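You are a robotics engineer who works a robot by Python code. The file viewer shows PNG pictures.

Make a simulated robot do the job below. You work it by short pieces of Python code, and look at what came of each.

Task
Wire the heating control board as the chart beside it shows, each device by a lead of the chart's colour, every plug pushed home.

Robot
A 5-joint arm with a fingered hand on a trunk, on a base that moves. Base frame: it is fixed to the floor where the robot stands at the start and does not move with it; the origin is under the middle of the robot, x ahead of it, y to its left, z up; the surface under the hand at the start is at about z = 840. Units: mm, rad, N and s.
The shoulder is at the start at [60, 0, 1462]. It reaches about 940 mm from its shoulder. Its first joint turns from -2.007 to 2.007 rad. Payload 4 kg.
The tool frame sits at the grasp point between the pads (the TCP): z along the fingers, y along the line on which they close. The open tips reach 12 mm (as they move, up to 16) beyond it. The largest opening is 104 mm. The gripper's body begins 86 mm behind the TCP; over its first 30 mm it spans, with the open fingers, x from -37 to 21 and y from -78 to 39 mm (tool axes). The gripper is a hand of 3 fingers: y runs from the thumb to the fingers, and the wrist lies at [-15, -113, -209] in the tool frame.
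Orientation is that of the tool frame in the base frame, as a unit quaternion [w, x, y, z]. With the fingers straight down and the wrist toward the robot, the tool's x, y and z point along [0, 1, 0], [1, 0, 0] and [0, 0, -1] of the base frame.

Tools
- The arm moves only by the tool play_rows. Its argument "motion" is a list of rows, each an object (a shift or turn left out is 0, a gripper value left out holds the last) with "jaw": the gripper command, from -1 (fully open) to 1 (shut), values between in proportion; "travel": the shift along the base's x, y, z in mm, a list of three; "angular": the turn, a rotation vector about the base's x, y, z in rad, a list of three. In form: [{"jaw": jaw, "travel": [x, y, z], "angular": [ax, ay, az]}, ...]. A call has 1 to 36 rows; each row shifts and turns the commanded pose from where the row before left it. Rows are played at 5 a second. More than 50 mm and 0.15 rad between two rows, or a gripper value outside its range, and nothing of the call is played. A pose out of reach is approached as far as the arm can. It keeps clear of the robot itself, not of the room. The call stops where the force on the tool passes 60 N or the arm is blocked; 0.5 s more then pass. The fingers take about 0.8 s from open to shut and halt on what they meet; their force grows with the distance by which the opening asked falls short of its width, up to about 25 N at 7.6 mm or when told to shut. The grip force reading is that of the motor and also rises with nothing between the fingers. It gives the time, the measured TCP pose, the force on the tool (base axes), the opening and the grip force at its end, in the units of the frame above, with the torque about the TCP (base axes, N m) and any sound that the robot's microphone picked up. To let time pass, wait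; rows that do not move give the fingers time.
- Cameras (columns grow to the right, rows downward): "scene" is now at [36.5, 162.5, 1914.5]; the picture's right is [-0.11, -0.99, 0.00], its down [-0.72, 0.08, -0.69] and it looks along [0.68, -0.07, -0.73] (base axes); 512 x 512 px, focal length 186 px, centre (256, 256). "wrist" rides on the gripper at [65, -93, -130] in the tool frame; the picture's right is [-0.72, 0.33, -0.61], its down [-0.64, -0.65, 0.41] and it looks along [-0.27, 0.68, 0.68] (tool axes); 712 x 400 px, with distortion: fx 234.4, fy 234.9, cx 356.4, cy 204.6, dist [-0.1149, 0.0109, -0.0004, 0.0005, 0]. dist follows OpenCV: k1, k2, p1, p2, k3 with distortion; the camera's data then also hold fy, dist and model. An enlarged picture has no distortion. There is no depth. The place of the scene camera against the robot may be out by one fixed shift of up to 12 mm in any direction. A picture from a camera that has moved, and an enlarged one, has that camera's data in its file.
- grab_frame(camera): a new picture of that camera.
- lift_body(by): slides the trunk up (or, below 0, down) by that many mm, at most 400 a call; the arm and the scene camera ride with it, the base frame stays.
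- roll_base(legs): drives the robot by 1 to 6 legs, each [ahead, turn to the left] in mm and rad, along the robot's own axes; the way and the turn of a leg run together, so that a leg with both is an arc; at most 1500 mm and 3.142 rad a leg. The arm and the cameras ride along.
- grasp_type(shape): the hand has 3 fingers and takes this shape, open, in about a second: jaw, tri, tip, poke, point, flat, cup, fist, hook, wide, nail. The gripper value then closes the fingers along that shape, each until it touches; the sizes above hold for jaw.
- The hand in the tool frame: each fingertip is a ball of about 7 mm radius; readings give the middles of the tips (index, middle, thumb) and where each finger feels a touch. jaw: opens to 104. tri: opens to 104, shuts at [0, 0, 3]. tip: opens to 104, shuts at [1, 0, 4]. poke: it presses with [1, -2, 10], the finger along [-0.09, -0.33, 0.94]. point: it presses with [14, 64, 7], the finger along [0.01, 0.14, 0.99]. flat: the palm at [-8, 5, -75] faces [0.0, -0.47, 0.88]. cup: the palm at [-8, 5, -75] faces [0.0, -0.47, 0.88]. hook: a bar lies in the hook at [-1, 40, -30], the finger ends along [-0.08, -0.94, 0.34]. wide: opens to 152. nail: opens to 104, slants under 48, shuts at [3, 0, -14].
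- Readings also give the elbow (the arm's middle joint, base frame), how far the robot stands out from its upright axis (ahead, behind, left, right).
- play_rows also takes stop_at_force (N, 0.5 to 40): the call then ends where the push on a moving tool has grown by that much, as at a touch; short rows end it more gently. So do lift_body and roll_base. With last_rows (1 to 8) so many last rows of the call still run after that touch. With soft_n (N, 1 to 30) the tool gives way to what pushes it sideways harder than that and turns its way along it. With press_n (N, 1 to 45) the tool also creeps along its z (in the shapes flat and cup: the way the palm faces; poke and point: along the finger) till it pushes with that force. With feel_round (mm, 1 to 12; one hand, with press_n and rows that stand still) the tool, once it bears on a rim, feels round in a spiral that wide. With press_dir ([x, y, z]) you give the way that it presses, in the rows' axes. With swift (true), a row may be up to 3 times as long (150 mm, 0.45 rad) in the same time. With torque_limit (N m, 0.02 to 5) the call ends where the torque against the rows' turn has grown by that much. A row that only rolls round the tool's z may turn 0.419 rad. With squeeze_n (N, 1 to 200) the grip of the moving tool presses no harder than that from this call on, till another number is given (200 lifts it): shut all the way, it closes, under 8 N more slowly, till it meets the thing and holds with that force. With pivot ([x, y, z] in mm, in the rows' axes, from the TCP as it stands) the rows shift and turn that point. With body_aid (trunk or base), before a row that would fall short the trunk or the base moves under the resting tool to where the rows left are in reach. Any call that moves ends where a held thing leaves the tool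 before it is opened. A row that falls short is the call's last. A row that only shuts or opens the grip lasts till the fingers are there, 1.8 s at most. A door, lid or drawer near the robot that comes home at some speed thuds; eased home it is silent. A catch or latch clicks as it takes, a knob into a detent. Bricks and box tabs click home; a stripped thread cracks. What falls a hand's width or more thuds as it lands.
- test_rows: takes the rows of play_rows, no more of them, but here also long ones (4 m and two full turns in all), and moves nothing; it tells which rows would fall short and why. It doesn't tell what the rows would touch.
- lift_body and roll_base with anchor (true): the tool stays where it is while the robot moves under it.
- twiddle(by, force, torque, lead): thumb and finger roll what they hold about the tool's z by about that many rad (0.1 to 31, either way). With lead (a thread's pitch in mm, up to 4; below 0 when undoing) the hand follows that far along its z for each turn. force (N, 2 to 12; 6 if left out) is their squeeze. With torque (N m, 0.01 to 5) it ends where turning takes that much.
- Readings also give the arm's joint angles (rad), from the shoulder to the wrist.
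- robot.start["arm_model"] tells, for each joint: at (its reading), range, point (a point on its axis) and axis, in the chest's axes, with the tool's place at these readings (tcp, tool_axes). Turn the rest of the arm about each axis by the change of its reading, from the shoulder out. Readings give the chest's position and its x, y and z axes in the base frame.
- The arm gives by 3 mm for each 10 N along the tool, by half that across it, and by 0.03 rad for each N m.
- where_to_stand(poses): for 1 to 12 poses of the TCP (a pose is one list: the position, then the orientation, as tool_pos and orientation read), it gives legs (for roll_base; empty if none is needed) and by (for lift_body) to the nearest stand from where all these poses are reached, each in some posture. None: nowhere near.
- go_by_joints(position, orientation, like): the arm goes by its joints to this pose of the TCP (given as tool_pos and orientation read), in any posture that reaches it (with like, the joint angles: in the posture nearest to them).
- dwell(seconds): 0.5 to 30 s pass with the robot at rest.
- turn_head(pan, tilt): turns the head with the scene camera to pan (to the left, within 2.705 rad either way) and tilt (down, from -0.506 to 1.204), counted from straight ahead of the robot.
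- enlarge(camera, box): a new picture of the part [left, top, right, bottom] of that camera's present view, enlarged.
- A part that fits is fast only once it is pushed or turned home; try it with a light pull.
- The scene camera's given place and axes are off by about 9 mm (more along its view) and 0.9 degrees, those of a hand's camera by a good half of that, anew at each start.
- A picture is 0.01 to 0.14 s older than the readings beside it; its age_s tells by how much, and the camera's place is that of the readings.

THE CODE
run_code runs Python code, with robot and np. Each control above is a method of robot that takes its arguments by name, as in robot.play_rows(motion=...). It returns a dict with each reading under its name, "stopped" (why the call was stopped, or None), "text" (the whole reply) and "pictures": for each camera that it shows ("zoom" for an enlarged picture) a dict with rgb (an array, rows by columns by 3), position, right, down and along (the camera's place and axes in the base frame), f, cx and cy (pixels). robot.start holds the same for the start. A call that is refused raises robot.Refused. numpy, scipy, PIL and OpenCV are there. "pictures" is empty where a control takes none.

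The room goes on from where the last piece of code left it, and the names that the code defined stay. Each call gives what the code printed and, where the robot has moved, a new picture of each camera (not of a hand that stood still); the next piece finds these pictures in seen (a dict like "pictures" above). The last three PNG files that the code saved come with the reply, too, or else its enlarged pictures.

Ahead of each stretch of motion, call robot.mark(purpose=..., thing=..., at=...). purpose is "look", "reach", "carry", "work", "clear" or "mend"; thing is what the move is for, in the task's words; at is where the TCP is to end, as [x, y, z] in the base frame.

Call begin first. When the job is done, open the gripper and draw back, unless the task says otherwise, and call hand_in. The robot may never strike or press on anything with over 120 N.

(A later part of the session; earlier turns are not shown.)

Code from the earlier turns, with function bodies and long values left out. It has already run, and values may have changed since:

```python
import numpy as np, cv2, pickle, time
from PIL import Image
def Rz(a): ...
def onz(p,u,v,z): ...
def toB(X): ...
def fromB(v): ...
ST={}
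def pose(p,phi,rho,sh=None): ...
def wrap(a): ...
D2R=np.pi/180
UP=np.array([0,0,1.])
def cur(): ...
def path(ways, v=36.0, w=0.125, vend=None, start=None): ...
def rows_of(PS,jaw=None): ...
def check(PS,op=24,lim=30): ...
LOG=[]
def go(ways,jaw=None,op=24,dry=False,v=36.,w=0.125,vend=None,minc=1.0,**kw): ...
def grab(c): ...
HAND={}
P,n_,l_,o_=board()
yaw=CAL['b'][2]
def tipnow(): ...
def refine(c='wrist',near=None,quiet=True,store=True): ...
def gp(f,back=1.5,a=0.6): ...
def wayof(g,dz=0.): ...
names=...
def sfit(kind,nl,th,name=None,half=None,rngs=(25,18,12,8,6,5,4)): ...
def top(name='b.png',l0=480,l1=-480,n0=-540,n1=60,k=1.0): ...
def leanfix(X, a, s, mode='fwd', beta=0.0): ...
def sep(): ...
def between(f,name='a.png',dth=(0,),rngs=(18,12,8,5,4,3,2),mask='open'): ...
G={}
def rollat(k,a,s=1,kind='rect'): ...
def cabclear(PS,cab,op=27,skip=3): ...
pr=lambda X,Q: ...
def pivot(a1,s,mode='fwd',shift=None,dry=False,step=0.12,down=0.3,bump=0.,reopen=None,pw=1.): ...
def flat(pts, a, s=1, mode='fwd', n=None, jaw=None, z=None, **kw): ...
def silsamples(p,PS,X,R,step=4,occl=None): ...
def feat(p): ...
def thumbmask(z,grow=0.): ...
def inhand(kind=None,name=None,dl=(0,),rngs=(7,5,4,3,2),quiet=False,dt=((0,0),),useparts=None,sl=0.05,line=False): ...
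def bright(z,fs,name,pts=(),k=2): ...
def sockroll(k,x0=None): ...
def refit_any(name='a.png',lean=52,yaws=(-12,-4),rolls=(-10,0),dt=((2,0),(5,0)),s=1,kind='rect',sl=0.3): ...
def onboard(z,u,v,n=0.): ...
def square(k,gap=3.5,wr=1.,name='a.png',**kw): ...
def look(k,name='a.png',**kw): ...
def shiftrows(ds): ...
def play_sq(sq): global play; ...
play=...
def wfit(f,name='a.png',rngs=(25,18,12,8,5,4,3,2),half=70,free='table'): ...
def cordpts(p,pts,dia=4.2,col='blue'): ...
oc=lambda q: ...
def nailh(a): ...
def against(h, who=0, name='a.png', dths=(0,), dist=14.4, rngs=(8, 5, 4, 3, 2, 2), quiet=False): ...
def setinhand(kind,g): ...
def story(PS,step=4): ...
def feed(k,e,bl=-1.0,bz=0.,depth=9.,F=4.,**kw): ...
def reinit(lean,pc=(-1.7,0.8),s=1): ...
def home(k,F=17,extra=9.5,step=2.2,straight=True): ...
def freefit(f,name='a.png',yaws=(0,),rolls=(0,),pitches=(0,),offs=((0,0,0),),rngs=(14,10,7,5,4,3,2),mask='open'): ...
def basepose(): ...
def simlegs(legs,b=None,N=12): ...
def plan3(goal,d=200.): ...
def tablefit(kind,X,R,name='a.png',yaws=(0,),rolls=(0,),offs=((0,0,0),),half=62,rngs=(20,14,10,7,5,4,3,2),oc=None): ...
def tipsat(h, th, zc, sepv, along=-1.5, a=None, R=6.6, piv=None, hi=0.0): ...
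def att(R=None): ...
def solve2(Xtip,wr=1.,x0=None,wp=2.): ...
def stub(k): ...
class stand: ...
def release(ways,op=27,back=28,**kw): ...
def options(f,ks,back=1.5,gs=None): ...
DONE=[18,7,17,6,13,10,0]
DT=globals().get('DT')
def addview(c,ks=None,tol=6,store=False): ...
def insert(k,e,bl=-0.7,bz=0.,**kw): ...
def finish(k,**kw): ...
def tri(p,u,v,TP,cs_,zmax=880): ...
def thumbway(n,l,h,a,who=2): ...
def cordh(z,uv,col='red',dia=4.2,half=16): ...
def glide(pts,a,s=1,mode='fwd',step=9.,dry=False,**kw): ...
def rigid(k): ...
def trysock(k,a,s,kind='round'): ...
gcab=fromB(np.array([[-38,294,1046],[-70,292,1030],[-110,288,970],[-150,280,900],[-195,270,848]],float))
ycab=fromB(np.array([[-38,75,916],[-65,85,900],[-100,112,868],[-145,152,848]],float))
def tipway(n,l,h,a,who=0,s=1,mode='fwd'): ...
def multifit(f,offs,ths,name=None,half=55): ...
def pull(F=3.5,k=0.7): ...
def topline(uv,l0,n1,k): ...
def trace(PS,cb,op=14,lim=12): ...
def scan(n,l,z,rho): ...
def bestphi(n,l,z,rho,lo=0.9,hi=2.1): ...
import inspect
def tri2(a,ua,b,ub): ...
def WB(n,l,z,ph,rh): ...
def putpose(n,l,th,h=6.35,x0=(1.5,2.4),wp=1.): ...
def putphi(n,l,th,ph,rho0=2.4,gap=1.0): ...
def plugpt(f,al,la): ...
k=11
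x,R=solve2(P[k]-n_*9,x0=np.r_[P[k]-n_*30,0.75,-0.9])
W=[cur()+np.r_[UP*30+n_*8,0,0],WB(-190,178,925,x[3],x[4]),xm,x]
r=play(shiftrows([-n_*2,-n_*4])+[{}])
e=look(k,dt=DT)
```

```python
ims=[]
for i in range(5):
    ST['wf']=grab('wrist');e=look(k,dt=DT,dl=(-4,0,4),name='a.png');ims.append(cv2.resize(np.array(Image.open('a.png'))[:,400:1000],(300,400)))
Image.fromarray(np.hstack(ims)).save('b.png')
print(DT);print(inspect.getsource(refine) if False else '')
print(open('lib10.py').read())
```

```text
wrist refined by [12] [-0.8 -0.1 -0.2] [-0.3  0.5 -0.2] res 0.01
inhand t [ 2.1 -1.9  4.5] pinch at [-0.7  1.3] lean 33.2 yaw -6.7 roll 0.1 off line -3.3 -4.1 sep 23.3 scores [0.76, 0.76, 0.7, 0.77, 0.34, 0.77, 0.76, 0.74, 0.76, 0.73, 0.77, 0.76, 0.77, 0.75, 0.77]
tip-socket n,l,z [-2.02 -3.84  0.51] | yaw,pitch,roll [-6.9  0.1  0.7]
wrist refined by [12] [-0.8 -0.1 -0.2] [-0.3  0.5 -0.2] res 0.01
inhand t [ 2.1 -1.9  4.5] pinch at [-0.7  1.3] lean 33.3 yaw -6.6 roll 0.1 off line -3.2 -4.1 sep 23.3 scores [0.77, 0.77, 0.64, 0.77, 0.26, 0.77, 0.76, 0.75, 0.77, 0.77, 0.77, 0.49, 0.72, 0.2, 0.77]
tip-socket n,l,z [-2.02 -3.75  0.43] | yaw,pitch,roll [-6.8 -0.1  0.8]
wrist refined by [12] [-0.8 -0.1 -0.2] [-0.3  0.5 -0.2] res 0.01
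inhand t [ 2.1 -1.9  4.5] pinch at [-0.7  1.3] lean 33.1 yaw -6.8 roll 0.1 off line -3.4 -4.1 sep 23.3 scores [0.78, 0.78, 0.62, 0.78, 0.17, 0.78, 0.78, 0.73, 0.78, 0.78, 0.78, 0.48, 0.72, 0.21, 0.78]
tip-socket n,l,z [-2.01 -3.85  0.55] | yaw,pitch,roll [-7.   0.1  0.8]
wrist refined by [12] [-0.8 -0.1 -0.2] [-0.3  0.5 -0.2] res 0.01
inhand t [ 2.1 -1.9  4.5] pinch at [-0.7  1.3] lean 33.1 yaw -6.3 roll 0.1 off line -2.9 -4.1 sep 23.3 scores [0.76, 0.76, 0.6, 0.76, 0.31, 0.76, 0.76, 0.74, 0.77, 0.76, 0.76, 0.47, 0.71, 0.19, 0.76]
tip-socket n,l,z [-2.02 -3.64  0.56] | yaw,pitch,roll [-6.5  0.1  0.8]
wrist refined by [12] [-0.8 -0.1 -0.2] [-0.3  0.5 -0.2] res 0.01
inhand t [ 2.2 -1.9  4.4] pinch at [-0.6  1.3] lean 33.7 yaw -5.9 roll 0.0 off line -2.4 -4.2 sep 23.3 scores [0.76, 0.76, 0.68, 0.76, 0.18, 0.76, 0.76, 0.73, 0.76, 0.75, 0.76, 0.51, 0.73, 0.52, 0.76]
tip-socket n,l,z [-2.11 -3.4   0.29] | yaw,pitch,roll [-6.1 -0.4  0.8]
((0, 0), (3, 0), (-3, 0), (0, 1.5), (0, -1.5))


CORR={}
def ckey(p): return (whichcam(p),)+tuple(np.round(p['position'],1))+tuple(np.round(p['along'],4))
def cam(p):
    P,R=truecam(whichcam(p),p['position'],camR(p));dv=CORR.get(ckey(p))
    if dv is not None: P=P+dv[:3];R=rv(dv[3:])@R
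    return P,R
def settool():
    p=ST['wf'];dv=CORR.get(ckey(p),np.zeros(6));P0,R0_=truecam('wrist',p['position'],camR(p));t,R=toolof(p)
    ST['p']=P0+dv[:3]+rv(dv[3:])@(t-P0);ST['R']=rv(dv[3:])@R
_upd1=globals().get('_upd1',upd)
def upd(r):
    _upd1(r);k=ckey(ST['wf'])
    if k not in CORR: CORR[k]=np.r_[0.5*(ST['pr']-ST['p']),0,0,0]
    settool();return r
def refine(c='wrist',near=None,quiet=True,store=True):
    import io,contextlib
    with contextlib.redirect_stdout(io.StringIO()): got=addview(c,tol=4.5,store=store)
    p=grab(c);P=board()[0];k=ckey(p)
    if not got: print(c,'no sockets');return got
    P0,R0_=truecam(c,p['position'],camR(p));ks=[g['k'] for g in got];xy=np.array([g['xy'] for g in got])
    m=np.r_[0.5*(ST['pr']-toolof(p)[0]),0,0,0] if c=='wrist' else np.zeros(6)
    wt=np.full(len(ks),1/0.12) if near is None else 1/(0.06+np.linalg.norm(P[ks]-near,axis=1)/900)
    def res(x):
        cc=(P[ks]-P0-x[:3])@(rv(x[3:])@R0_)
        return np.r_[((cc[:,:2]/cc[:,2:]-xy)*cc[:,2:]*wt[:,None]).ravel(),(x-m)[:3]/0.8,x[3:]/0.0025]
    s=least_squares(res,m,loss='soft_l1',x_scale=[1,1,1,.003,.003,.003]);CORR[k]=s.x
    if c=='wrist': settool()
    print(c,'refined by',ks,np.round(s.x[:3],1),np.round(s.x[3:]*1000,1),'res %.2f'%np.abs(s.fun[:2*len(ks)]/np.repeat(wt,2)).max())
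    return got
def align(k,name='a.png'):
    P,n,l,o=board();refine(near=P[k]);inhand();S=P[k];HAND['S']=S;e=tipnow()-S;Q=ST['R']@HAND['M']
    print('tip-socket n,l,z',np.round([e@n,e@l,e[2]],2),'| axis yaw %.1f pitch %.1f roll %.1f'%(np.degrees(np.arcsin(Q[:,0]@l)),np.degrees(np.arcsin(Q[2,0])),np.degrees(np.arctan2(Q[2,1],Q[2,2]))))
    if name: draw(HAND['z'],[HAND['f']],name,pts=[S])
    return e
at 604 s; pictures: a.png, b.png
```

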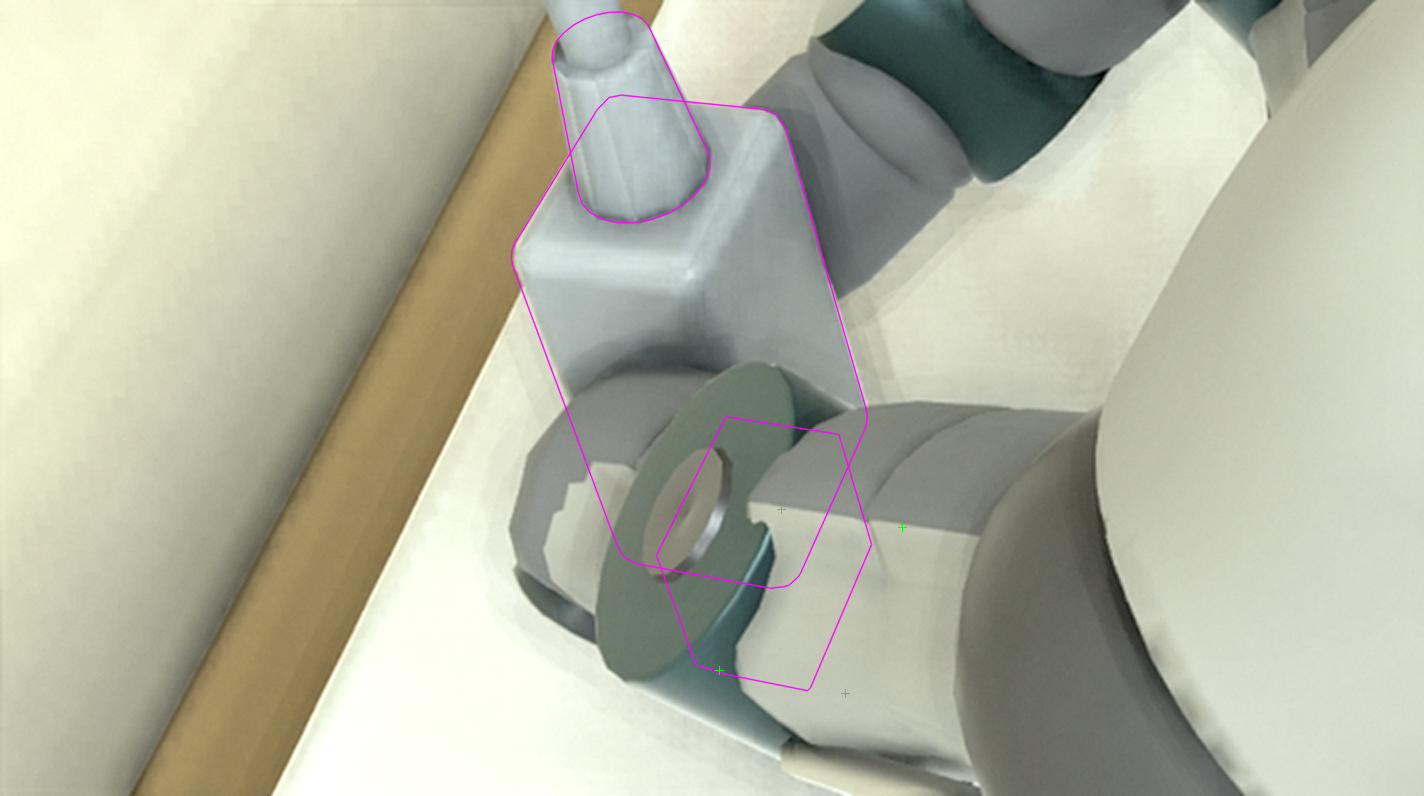

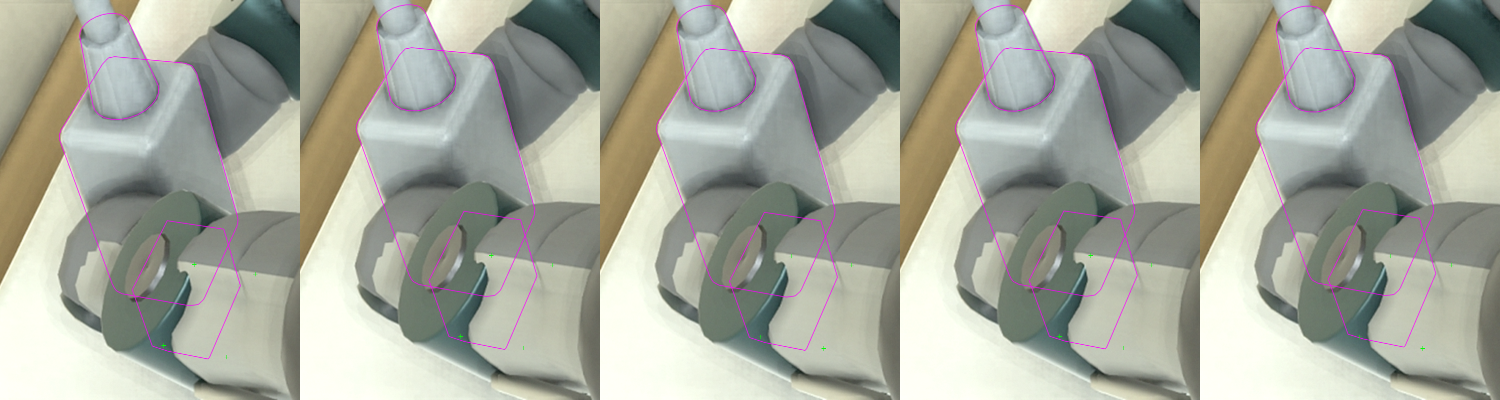

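```python
def square2(k,gap=2.5,wr=0.7,bl=-0.8,bz=0.2,**kw):
    x,R=solve2(P[k]-n_*gap+l_*bl+UP*bz,wr);c=cur();R0_=pose(c[:3],c[3],c[4]);t0=c[:3]+R0_@HAND['tip'];t1=x[:3]+R@HAND['tip'];N=max(2,int(np.abs(x-c)[3:].max()/0.07)+1);PS=[]
    for t in np.linspace(0,1,N+1):
        a=c+(x-c)*t;p=a[:3]
        for _ in range(3): Ri=pose(p,a[3],a[4]);p=t0+(t1-t0)*t-Ri@HAND['tip']
        PS.append((p,Ri))
    check(PS,14,20);robot.mark(purpose='carry',thing='square the plug to '+names[k],at=[float(v) for v in x[:3]]);play(rows_of(PS)+[{}]);ST['wf']=grab('wrist');return look(k,**kw)
e=square2(k,3.0,dt=DT,dl=(-4,0,4))
```

```text
rows 2 | 
t 604.8 stop: None B [-32.  177.7 920.8] F [0.6, -0.3, 0.0] w 10.9 gf 11.1 ['touch: [[0.8, 6.2, 4.3], -, [0.9, -9.1, 2.7]]']
wrist refined by [12] [-0.5 -0.6 -0.3] [-0.1  0.3 -0. ] res 0.00
inhand t [ 2.1 -2.2  5.1] pinch at [-0.8  1.9] lean 32.8 yaw -5.2 roll 0.9 off line -3.2 -3.9 sep 23.9 scores [0.74, 0.73, 0.55, 0.74, 0.61, 0.74, 0.73, 0.55, 0.24, 0.74, 0.74, 0.58, 0.55, 0.2, 0.74]
tip-socket n,l,z [-2.92  0.45  0.45] | yaw,pitch,roll [-2.1  1.5 -3.8]
at 605 s; pictures: scene, wrist, a.png
```

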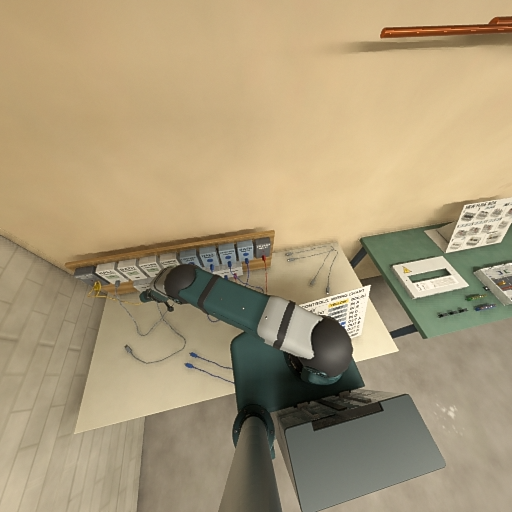

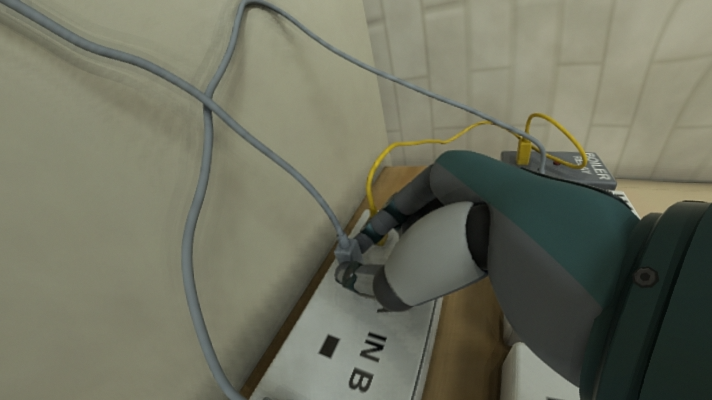

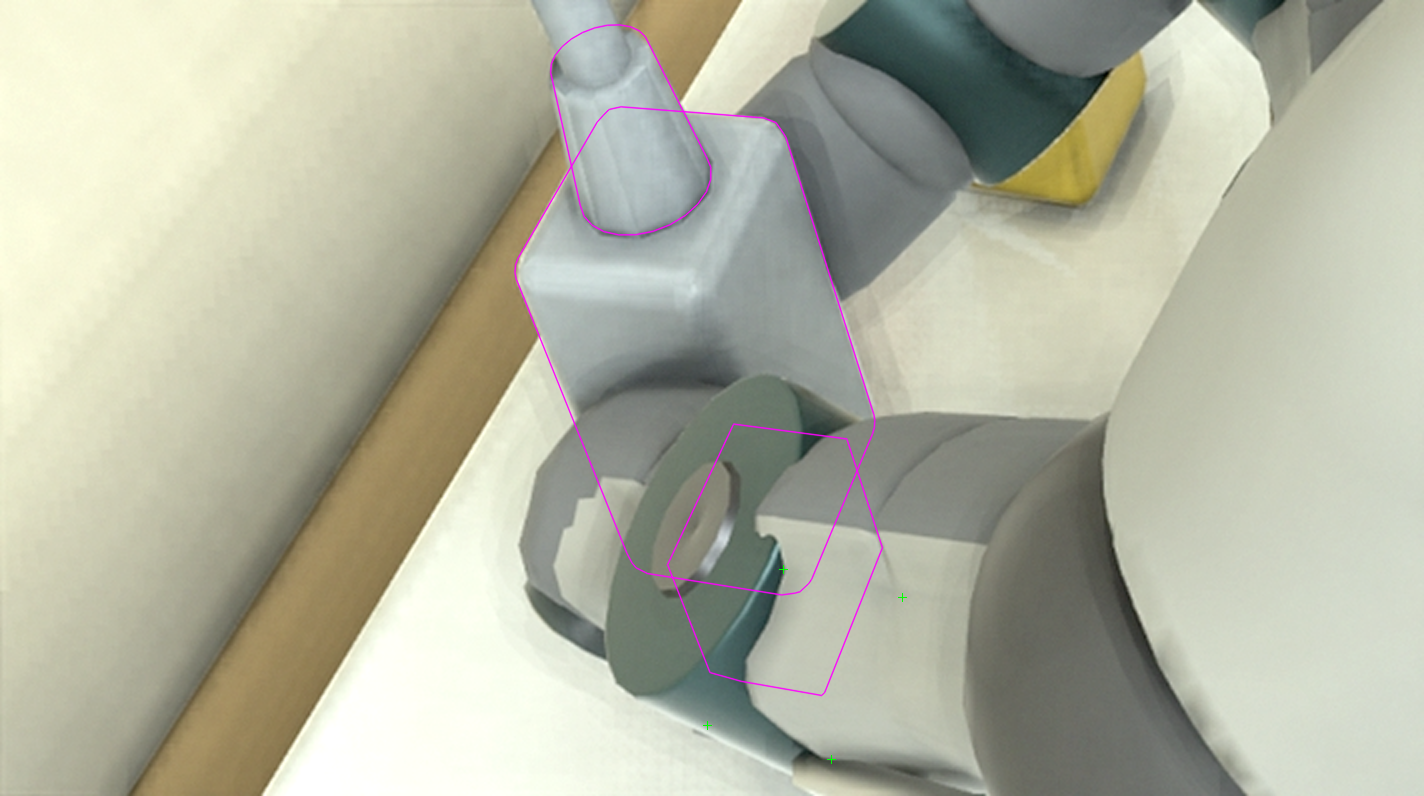

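```python
e=insert(k,e,bl=-1.0,bz=-0.1,dt=DT)
```

```text
t 607.0 stop: stopped in row 6: the force on the tool changed by as much as was asked; the commanded pose now lies on the row's line, as far along as the tool got B [-24.3 176.6 920.2] F [-1.5, 0.3, 0.5] w 10.9 gf 17.8 ['touch: [[2.1, 6.0, 4.3], -, [1.7, -9.5, 1.4]]']
wrist refined by [12] [ 0.  -0.3 -0.6] [-0.2  0.2 -0.2] res 0.00
inhand t [ 2.3 -2.   4.2] pinch at [-0.   1.2] lean 31.8 yaw -2.0 roll 2.5 off line 0.2 -2.8 sep 24.3 scores [0.69, 0.69, 0.66, 0.69, 0.69]
tip-socket n,l,z [ 3.04 -0.47  0.7 ] | yaw,pitch,roll [ 0.5  2.4 -5.4]
NOT ENTERED
at 607 s; pictures: scene, wrist, a.png
```

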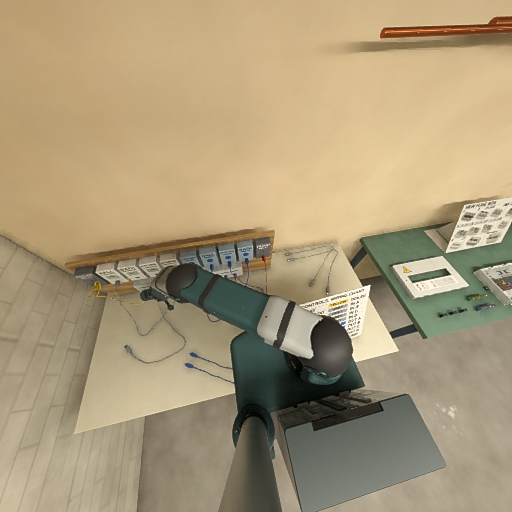

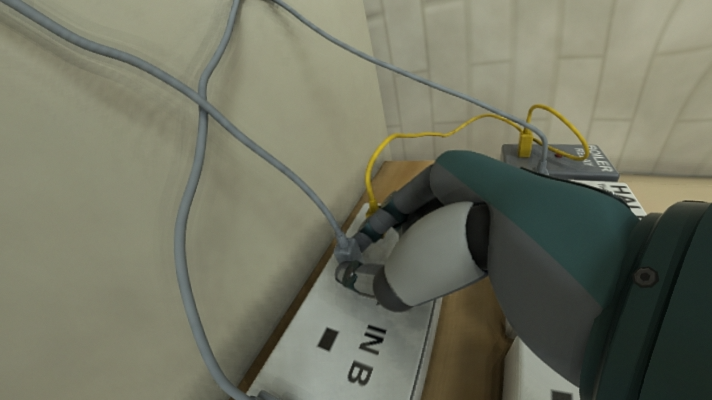

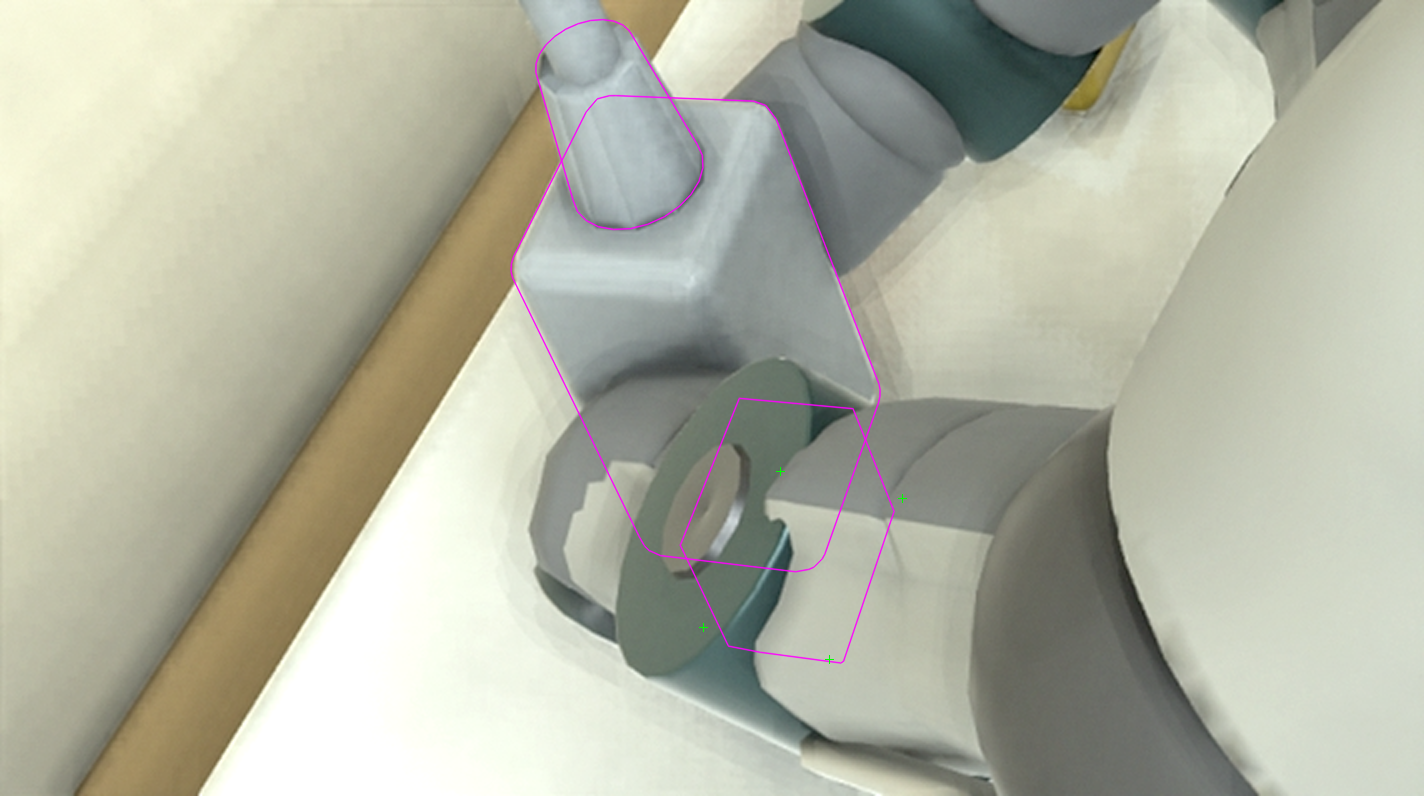

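```python
t0=tipnow();c=cur();x,R=solve2(t0+n_*1.0-UP*0.4,wr=1.2);print(att(R),np.round(x-c,2))
PS=[(c[:3],pose(c[:3],c[3],c[4]))]+[(y[:3],pose(y[:3],y[3],y[4])) for y in [c+(x-c)*0.5,x,x+np.r_[n_*2.2,0,0],x+np.r_[n_*4.4,0,0]]]
robot.mark(purpose='work',thing='push the plug home in IN A',at=[float(v) for v in P[k]-n_*16])
r=play(rows_of(PS),stop_at_force=5.);ST['wf']=grab('wrist');e=look(k,dt=DT)
```

```text
[-3.4  0.7 -1.2] [ 0.4   2.06  0.57 -0.04  0.09]
t 608.3 stop: None B [-20.3 177.4 922.5] F [-3.2, -0.3, -0.1] w 9.2 gf 25.4 ['touch: [[0.8, 5.7, 3.7], -, [1.0, -8.6, 2.4]]']
wrist refined by [12] [-0.2 -0.6  1.2] [ 0.4 -0.2  0.5] res 0.01
inhand t [ 1.7 -1.1  5. ] pinch at [-0.3  2.5] lean 31.6 yaw -7.6 roll 3.1 off line -4.7 -1.9 sep 22.0 scores [0.63, 0.65, 0.42, 0.63, 0.43]
tip-socket n,l,z [ 7.73 -1.42  0.73] | yaw,pitch,roll [-9.1  0.5 -1.8]
at 608 s; pictures: scene, wrist, a.png
```

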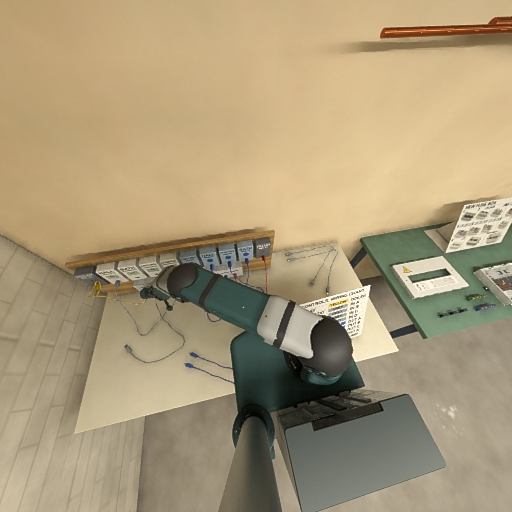

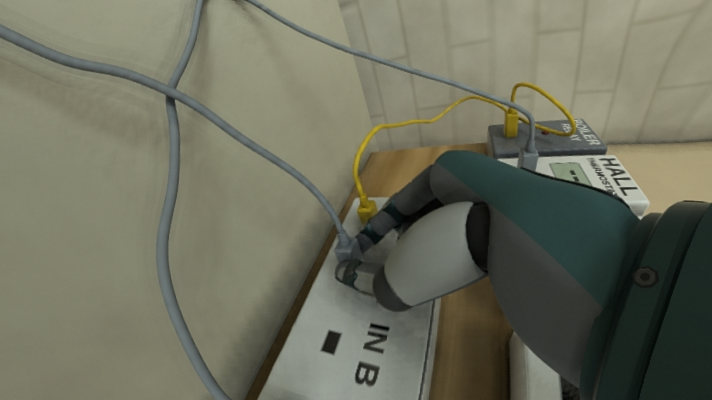

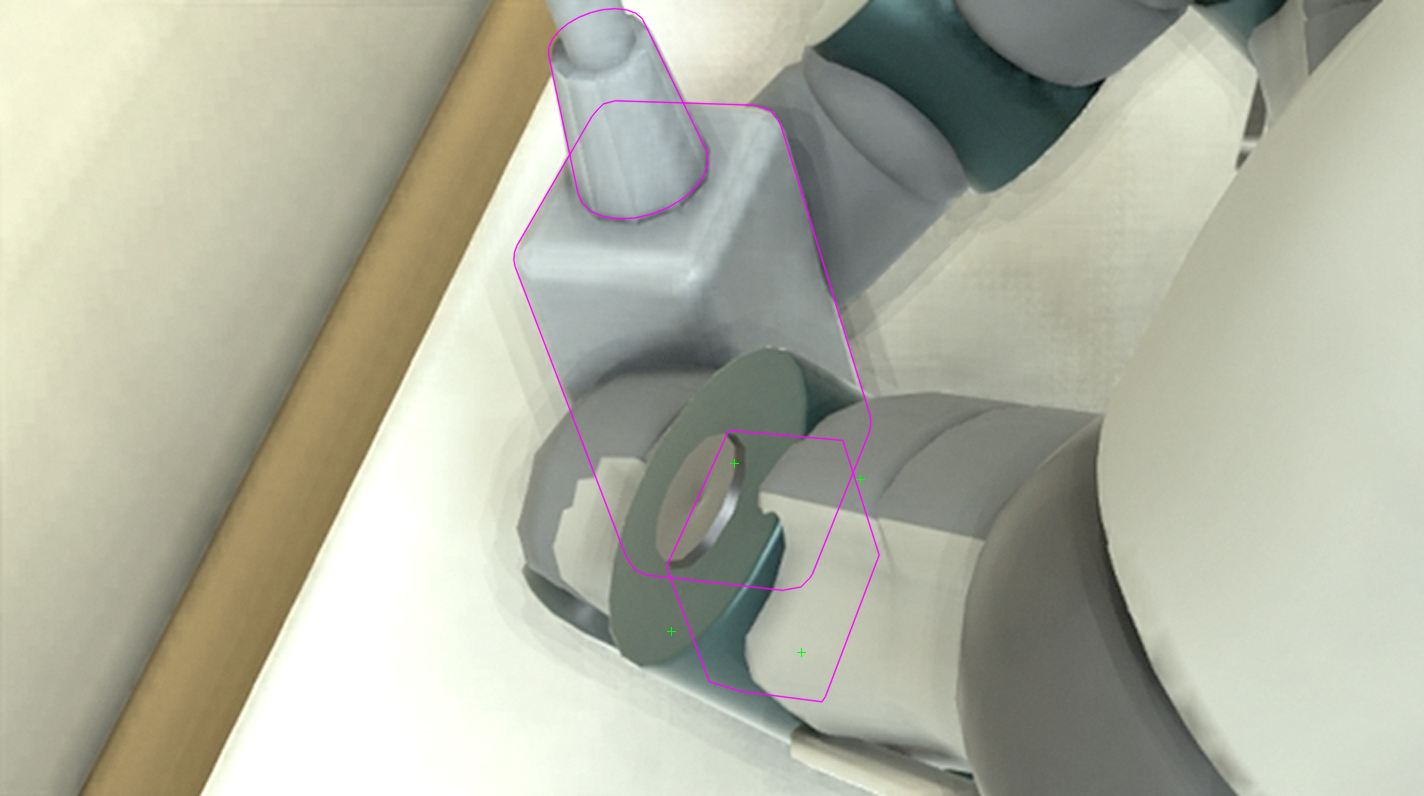

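```python
r=home(k,F=17,extra=9.5,straight=0.7);ST['wf']=grab('wrist');e=look(k,dt=DT)
if 'snap' in r['text'] or 'click' in r['text']:
    robot.mark(purpose='work',thing='check the plug in %s with a light pull'%names[k],at=[float(x) for x in ST['p']-n_*6]);pull();ST['wf']=grab('wrist');e=look(k,dt=DT);print('SNAPPED')
```

```text
t 610.2 stop: None B [-12.8 177.2 921.3] F [-18.1, 1.3, 0.2] w 9.3 gf 24.6 ['touch: [[0.9, 6.7, 4.2], -, [1.8, -9.9, 2.0]]', 'heard: snap']
wrist refined by [12] [ 0.3 -1.1  0.1] [-0.2 -0.3 -0.5] res 0.01
inhand t [ 3.3 -1.4  3.9] pinch at [1.1 1.6] lean 31.4 yaw -2.8 roll 1.3 off line 2.9 0.7 sep 23.0 scores [0.62, 0.31, 0.61, 0.15, 0.62]
tip-socket n,l,z [13.5  -1.23  0.63] | yaw,pitch,roll [-5.2  0.8 -0.3]
t 611.1 stop: None B [-15.2 176.6 920.4] F [8.7, 1.7, -2.4] w 8.7 gf 25.2 ['mean force: [6.26, 2.07, -2.36]', 'touch: [[2.2, 6.2, 4.0], -, [-1.0, -8.9, 1.3]]']
wrist refined by [12] [ 0.9 -0.   0.4] [ 0.1 -0.5 -0.2] res 0.01
inhand t [-0.3 -1.9  5.1] pinch at [-1.   1.8] lean 28.7 yaw -2.4 roll 6.3 off line -4.1 0.8 sep 23.4 scores [0.59, 0.68, 0.4, 0.4, 0.23]
tip-socket n,l,z [14.01 -2.5   2.05] | yaw,pitch,roll [-4.3  3.6 -4.8]
SNAPPED
at 611 s; pictures: scene, wrist, a.png
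```

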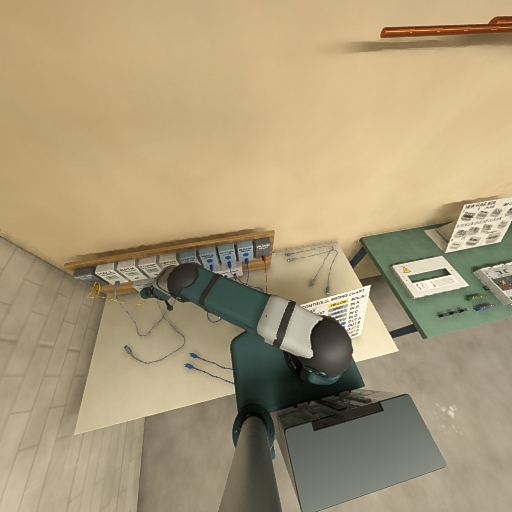

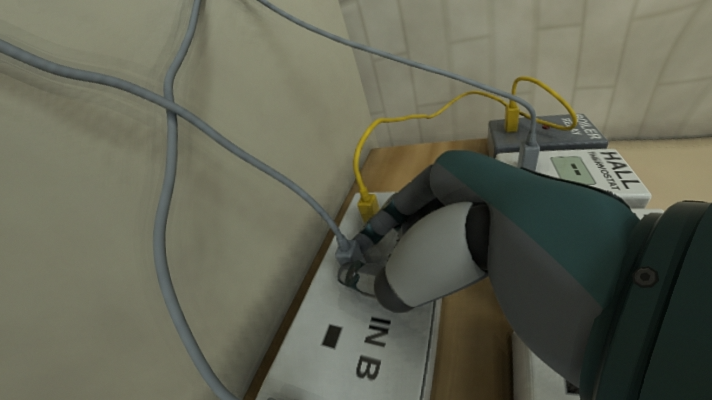

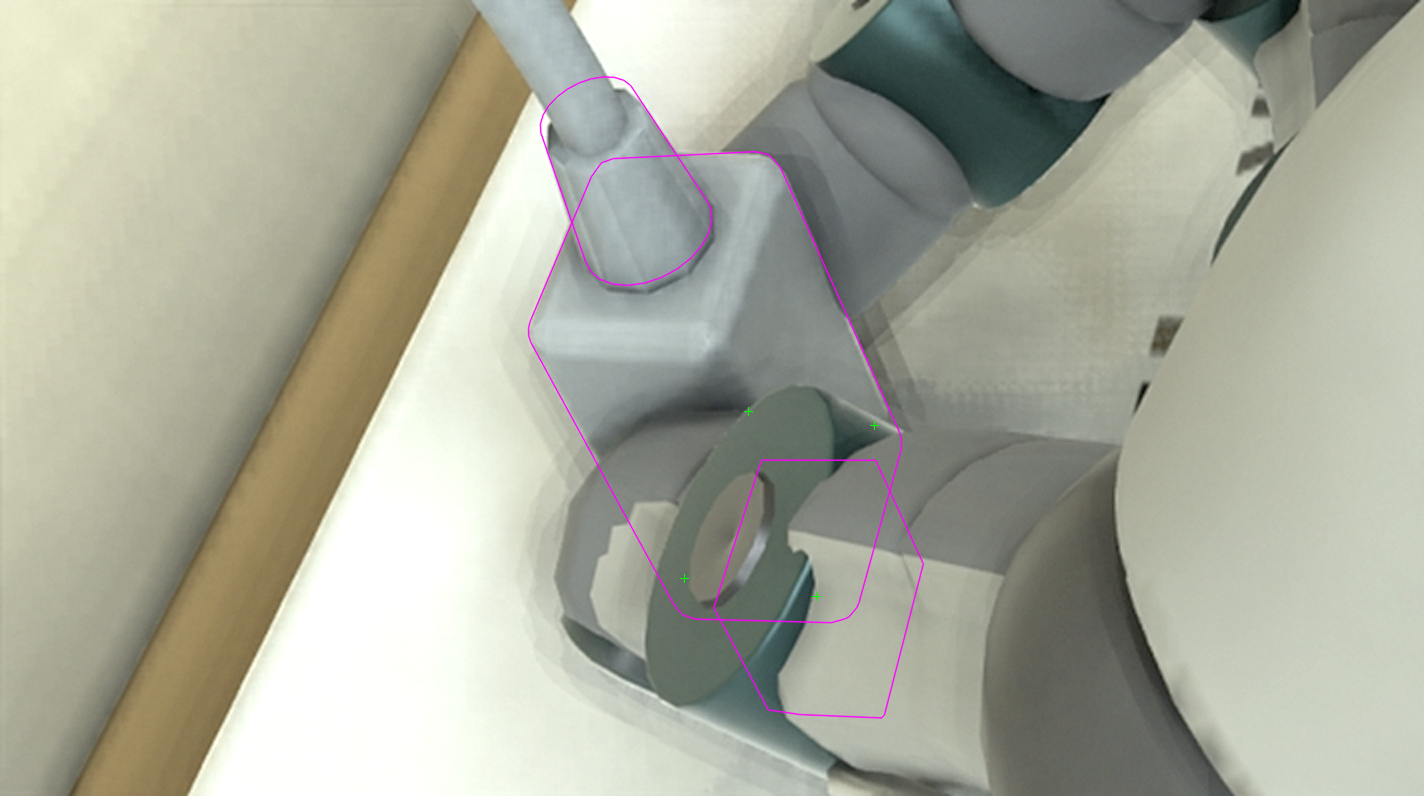

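```python
DONE.append(11)
sc_=grab('scene');X=onz(sc_,128,349,846.35);print(np.round(toB(X)))
im=top('b.png',l0=460,l1=-200,n0=-540,n1=40,k=1.5)
for th in (50,70,90):
    f=sfit('rect',toB(X)[:2],th)
```

```text
[-251.  319.  846.]
rect [-251.9  320. ] heading 53.0 good 0.90
rect [-250.2  320.8] heading 65.2 good 1.00
rect [-253.8  319.4] heading 91.7 good 0.98
at 611 s; pictures: b.png
```

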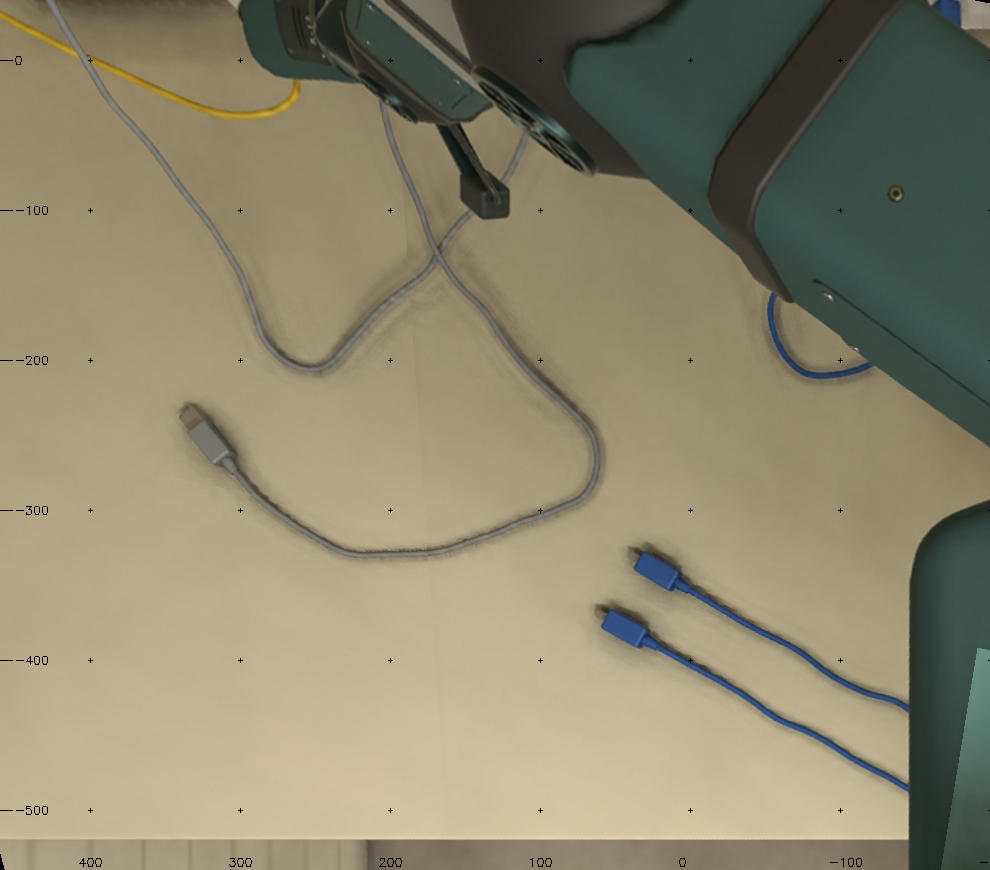

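```python
f=dict(kind='rect',X=fromB([-253,319,846.35]),R=Rz(yaw+38*D2R));G['g2b']=f
g=leanfix(gp(f),32*D2R,1);print(np.degrees(wrap(g['th']-yaw)),g['D'])
W=[WB(-110,185,975,0.74,-0.85),WB(-215,270,940,0.74,-0.82),wayof(g,28)+np.r_[n_*4,0,0]]
c=cur();b=c.copy();b[:3]+=-ST['R'][:,2]*28
PS=path([b]+W);check(PS,27);print(cabclear(PS,gcab),cabclear(PS,stub(11)),cabclear(PS,ycab),cabclear(PS,rigid(10),27,0))
```

```text
20.469457249768617 676.4568388862249
rows 12 | wc 14 tip@1
(np.float64(56.8), 'tip', 12) (np.float64(49.0), 'tip', 3) (np.float64(92.3), 'tip', 3) (np.float64(16.9), 'idx', 0)
at 611 s; pictures: none, as the robot has not moved
```

```python
robot.mark(purpose='reach',thing='left plug of the second grey lead',at=[float(x) for x in g['p']])
release(W,op=27,back=28)
ST['wf']=grab('wrist')
G['g2b']=multifit(f,[(0,0),(5,0),(-5,0),(0,5),(0,-5)],[0,8,-8],name='a.png',half=60)
```

```text
rows 12 | wc 14 tip@1
t 616.7 stop: None B [-256.   317.7  882.3] F [0.1, -0.4, -0.3] w 29.7 gf 0.0 []
   miss [-4.  -0.5  0.7]
[-256.2  318.   846.4] heading 38.6 [0.52, 0.52, 0.52, 0.52, 0.52]
at 617 s; pictures: scene, wrist, a.png
```

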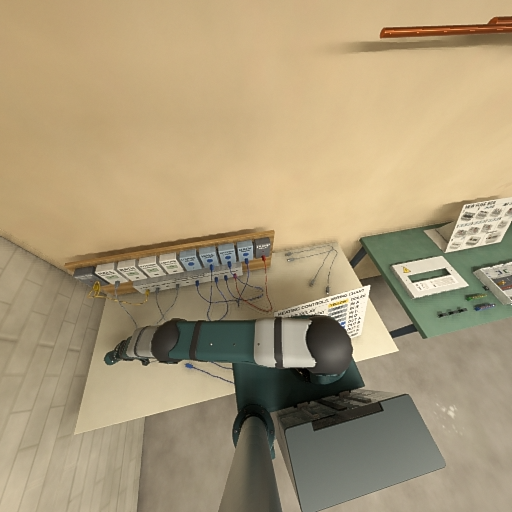

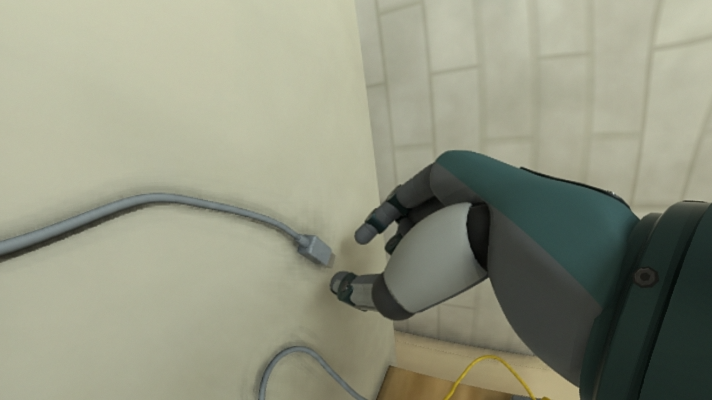

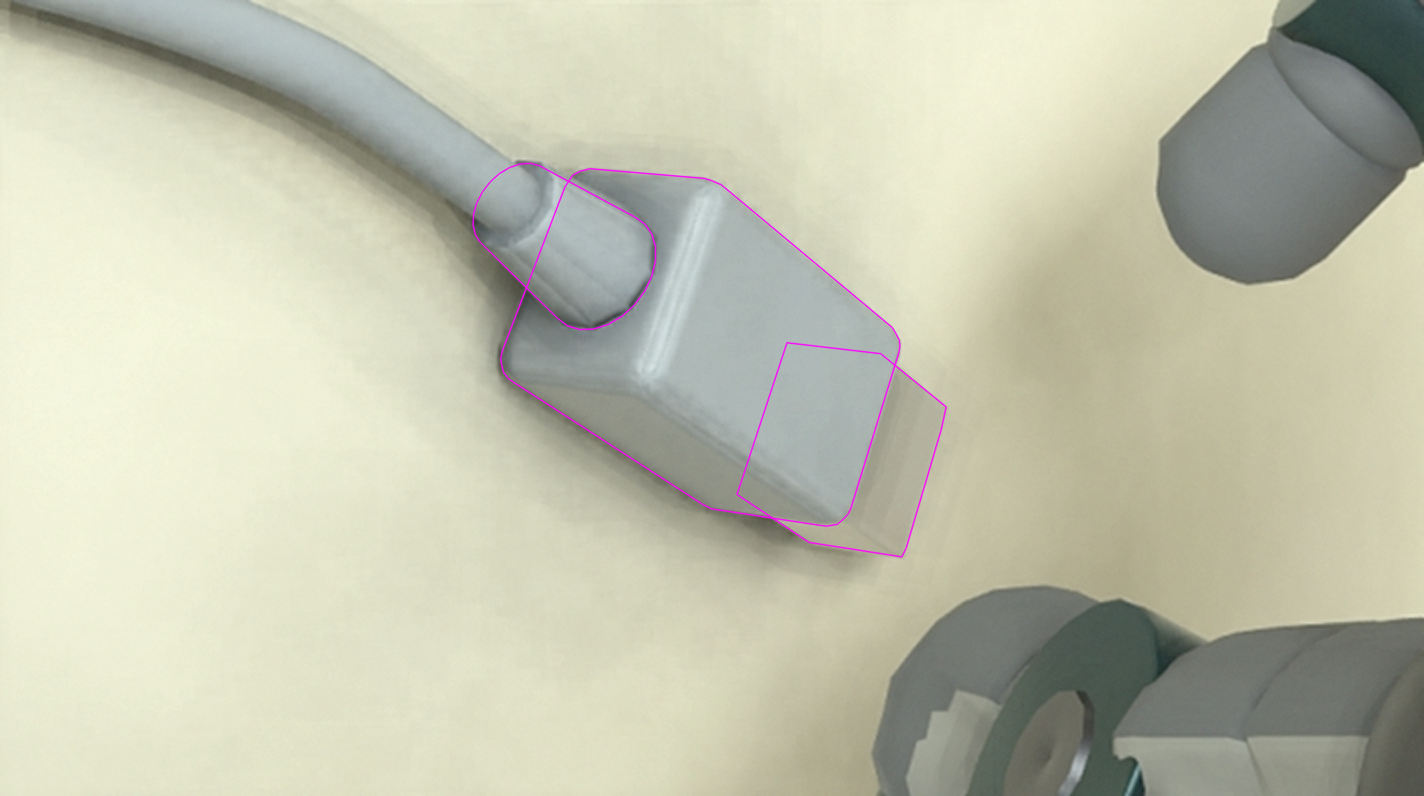

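```python
f=G['g2b']
w1=tipway(*plugpt(f,18,17.5),24,32,who=0);w2=tipway(*plugpt(f,18,17),11.5,32,who=0);w3=tipway(*plugpt(f,15,-7),11.,32,who=0)
robot.mark(purpose='reach',thing='left plug of the second grey lead: turn its nose toward the pinch',at=[float(x) for x in w3[:3]])
go([w1,w2],op=28,v=16,vend=5)
go([w3],op=28,v=7,vend=3)
ST['wf']=grab('wrist')
side=np.cross(UP,f['R'][:,0])
f1=dict(kind='rect',X=f['X']-side*14-f['R'][:,0]*2,R=Rz(-17*D2R)@f['R'])
G['g2b']=multifit(f1,[(0,0),(0,4),(0,-4),(4,0),(-4,0)],[0,6,-6],name='a.png',half=60)
g=leanfix(gp(G['g2b']),32*D2R,1);print(np.degrees(wrap(g['th']-yaw)))
```

```text
rows 4 | tips 3 tip@4; table 17 idx@4; joint 15 [-1.31  1.78  0.63 -0.09 -0.8 ]@4
t 618.0 stop: None B [-248.1  322.3  855.2] F [0.6, -0.3, -0.2] w 29.7 gf 0.1 []
   miss [-0.2 -0.4  0.8] [-6. -2.  6.]
rows 6 | tips 3 tip@6; table 17 idx@6; joint 17 [-1.3   1.76  0.65 -0.1  -0.81]@1
t 619.6 stop: None B [-235.7  301.9  852.9] F [0.6, -0.4, 0.1] w 29.7 gf 0.1 []
   miss [0.2 0.7 0. ] [ 6.  0. -1.]
[-246.4  305.6  846.4] heading 26.5 [0.54, 0.54, 0.52, 0.52, 0.52]
19.576906121172627
at 620 s; pictures: scene, wrist, a.png
```

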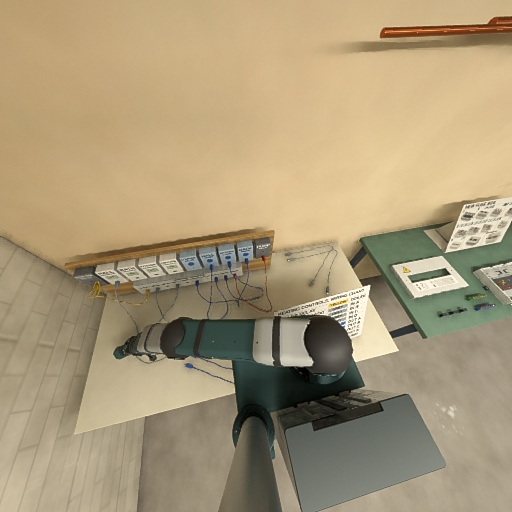

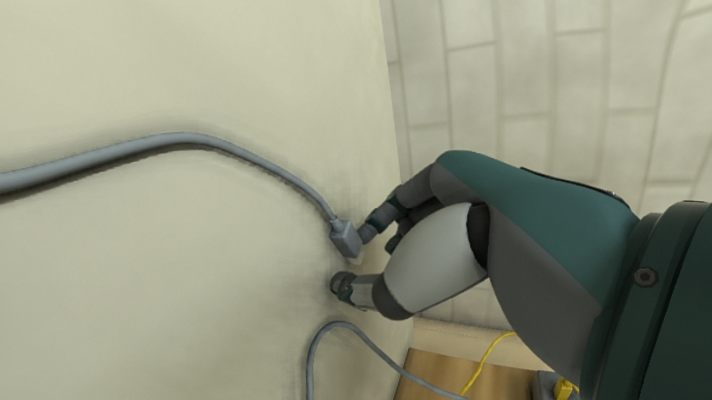

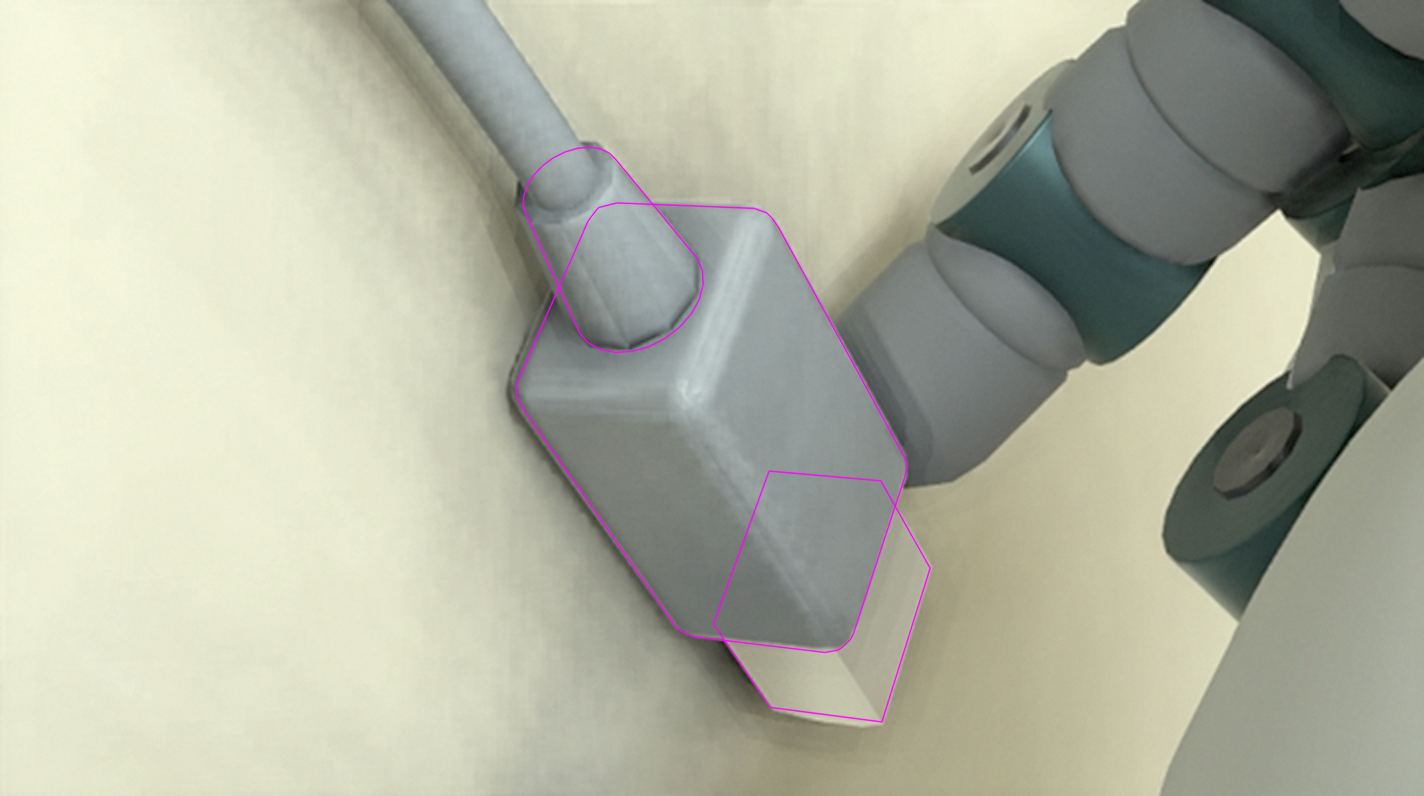

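```python
f=G['g2b'];side=np.cross(UP,f['R'][:,0])
go([cur()+np.r_[-side*8+f['R'][:,0]*1,0,0]],op=28,v=6,vend=3)
ST['wf']=grab('wrist')
f1=dict(kind='rect',X=f['X']-side*6,R=Rz(-5*D2R)@f['R'])
f=G['g2b']=multifit(f1,[(0,0),(0,3),(0,-3)],[0,4,-4],name='b.png',half=60)
g=leanfix(gp(f),32.5*D2R,1);print(np.degrees(wrap(g['th']-yaw)))
robot.mark(purpose='reach',thing='left plug of the second grey lead',at=[float(x) for x in g['p']])
side=np.cross(UP,f['R'][:,0])
go([cur()+np.r_[side*5-f['R'][:,0]*3+UP*1.0,0,0],wayof(g,2.0)],op=28,v=9,vend=3)
ST['wf']=grab('wrist');h=between(f,dth=(0,4))
```

```text
rows 3 | tips 3 tip@1; table 17 idx@1; joint 29 [-1.28  1.7   0.8  -0.19 -0.8 ]@1
t 620.7 stop: None B [-231.8  294.8  853. ] F [-0.3, -0.5, -0.9] w 29.7 gf 0.2 []
   miss [-0.2 -0.6 -0.4] [-3.  0.  3.]
[-241.5  300.2  846.4] heading 21.5 [0.48, 0.48, 0.48, 0.48, 0.48]
19.497891996465125
rows 4 | tips 3 tip@1; table 17 idx@1
t 621.9 stop: None B [-245.8  299.   855.7] F [0.2, 0.4, 0.2] w 29.7 gf 0.2 []
   miss [-1.   0.5  0.9] [ 1.  5. -2.]
between: t [ 3.4 -0.5 10.2] along 0.4 yaw 3.7 heading 23.1 scores [0.5, 0.5]
at 622 s; pictures: scene, wrist, b.png, a.png
```

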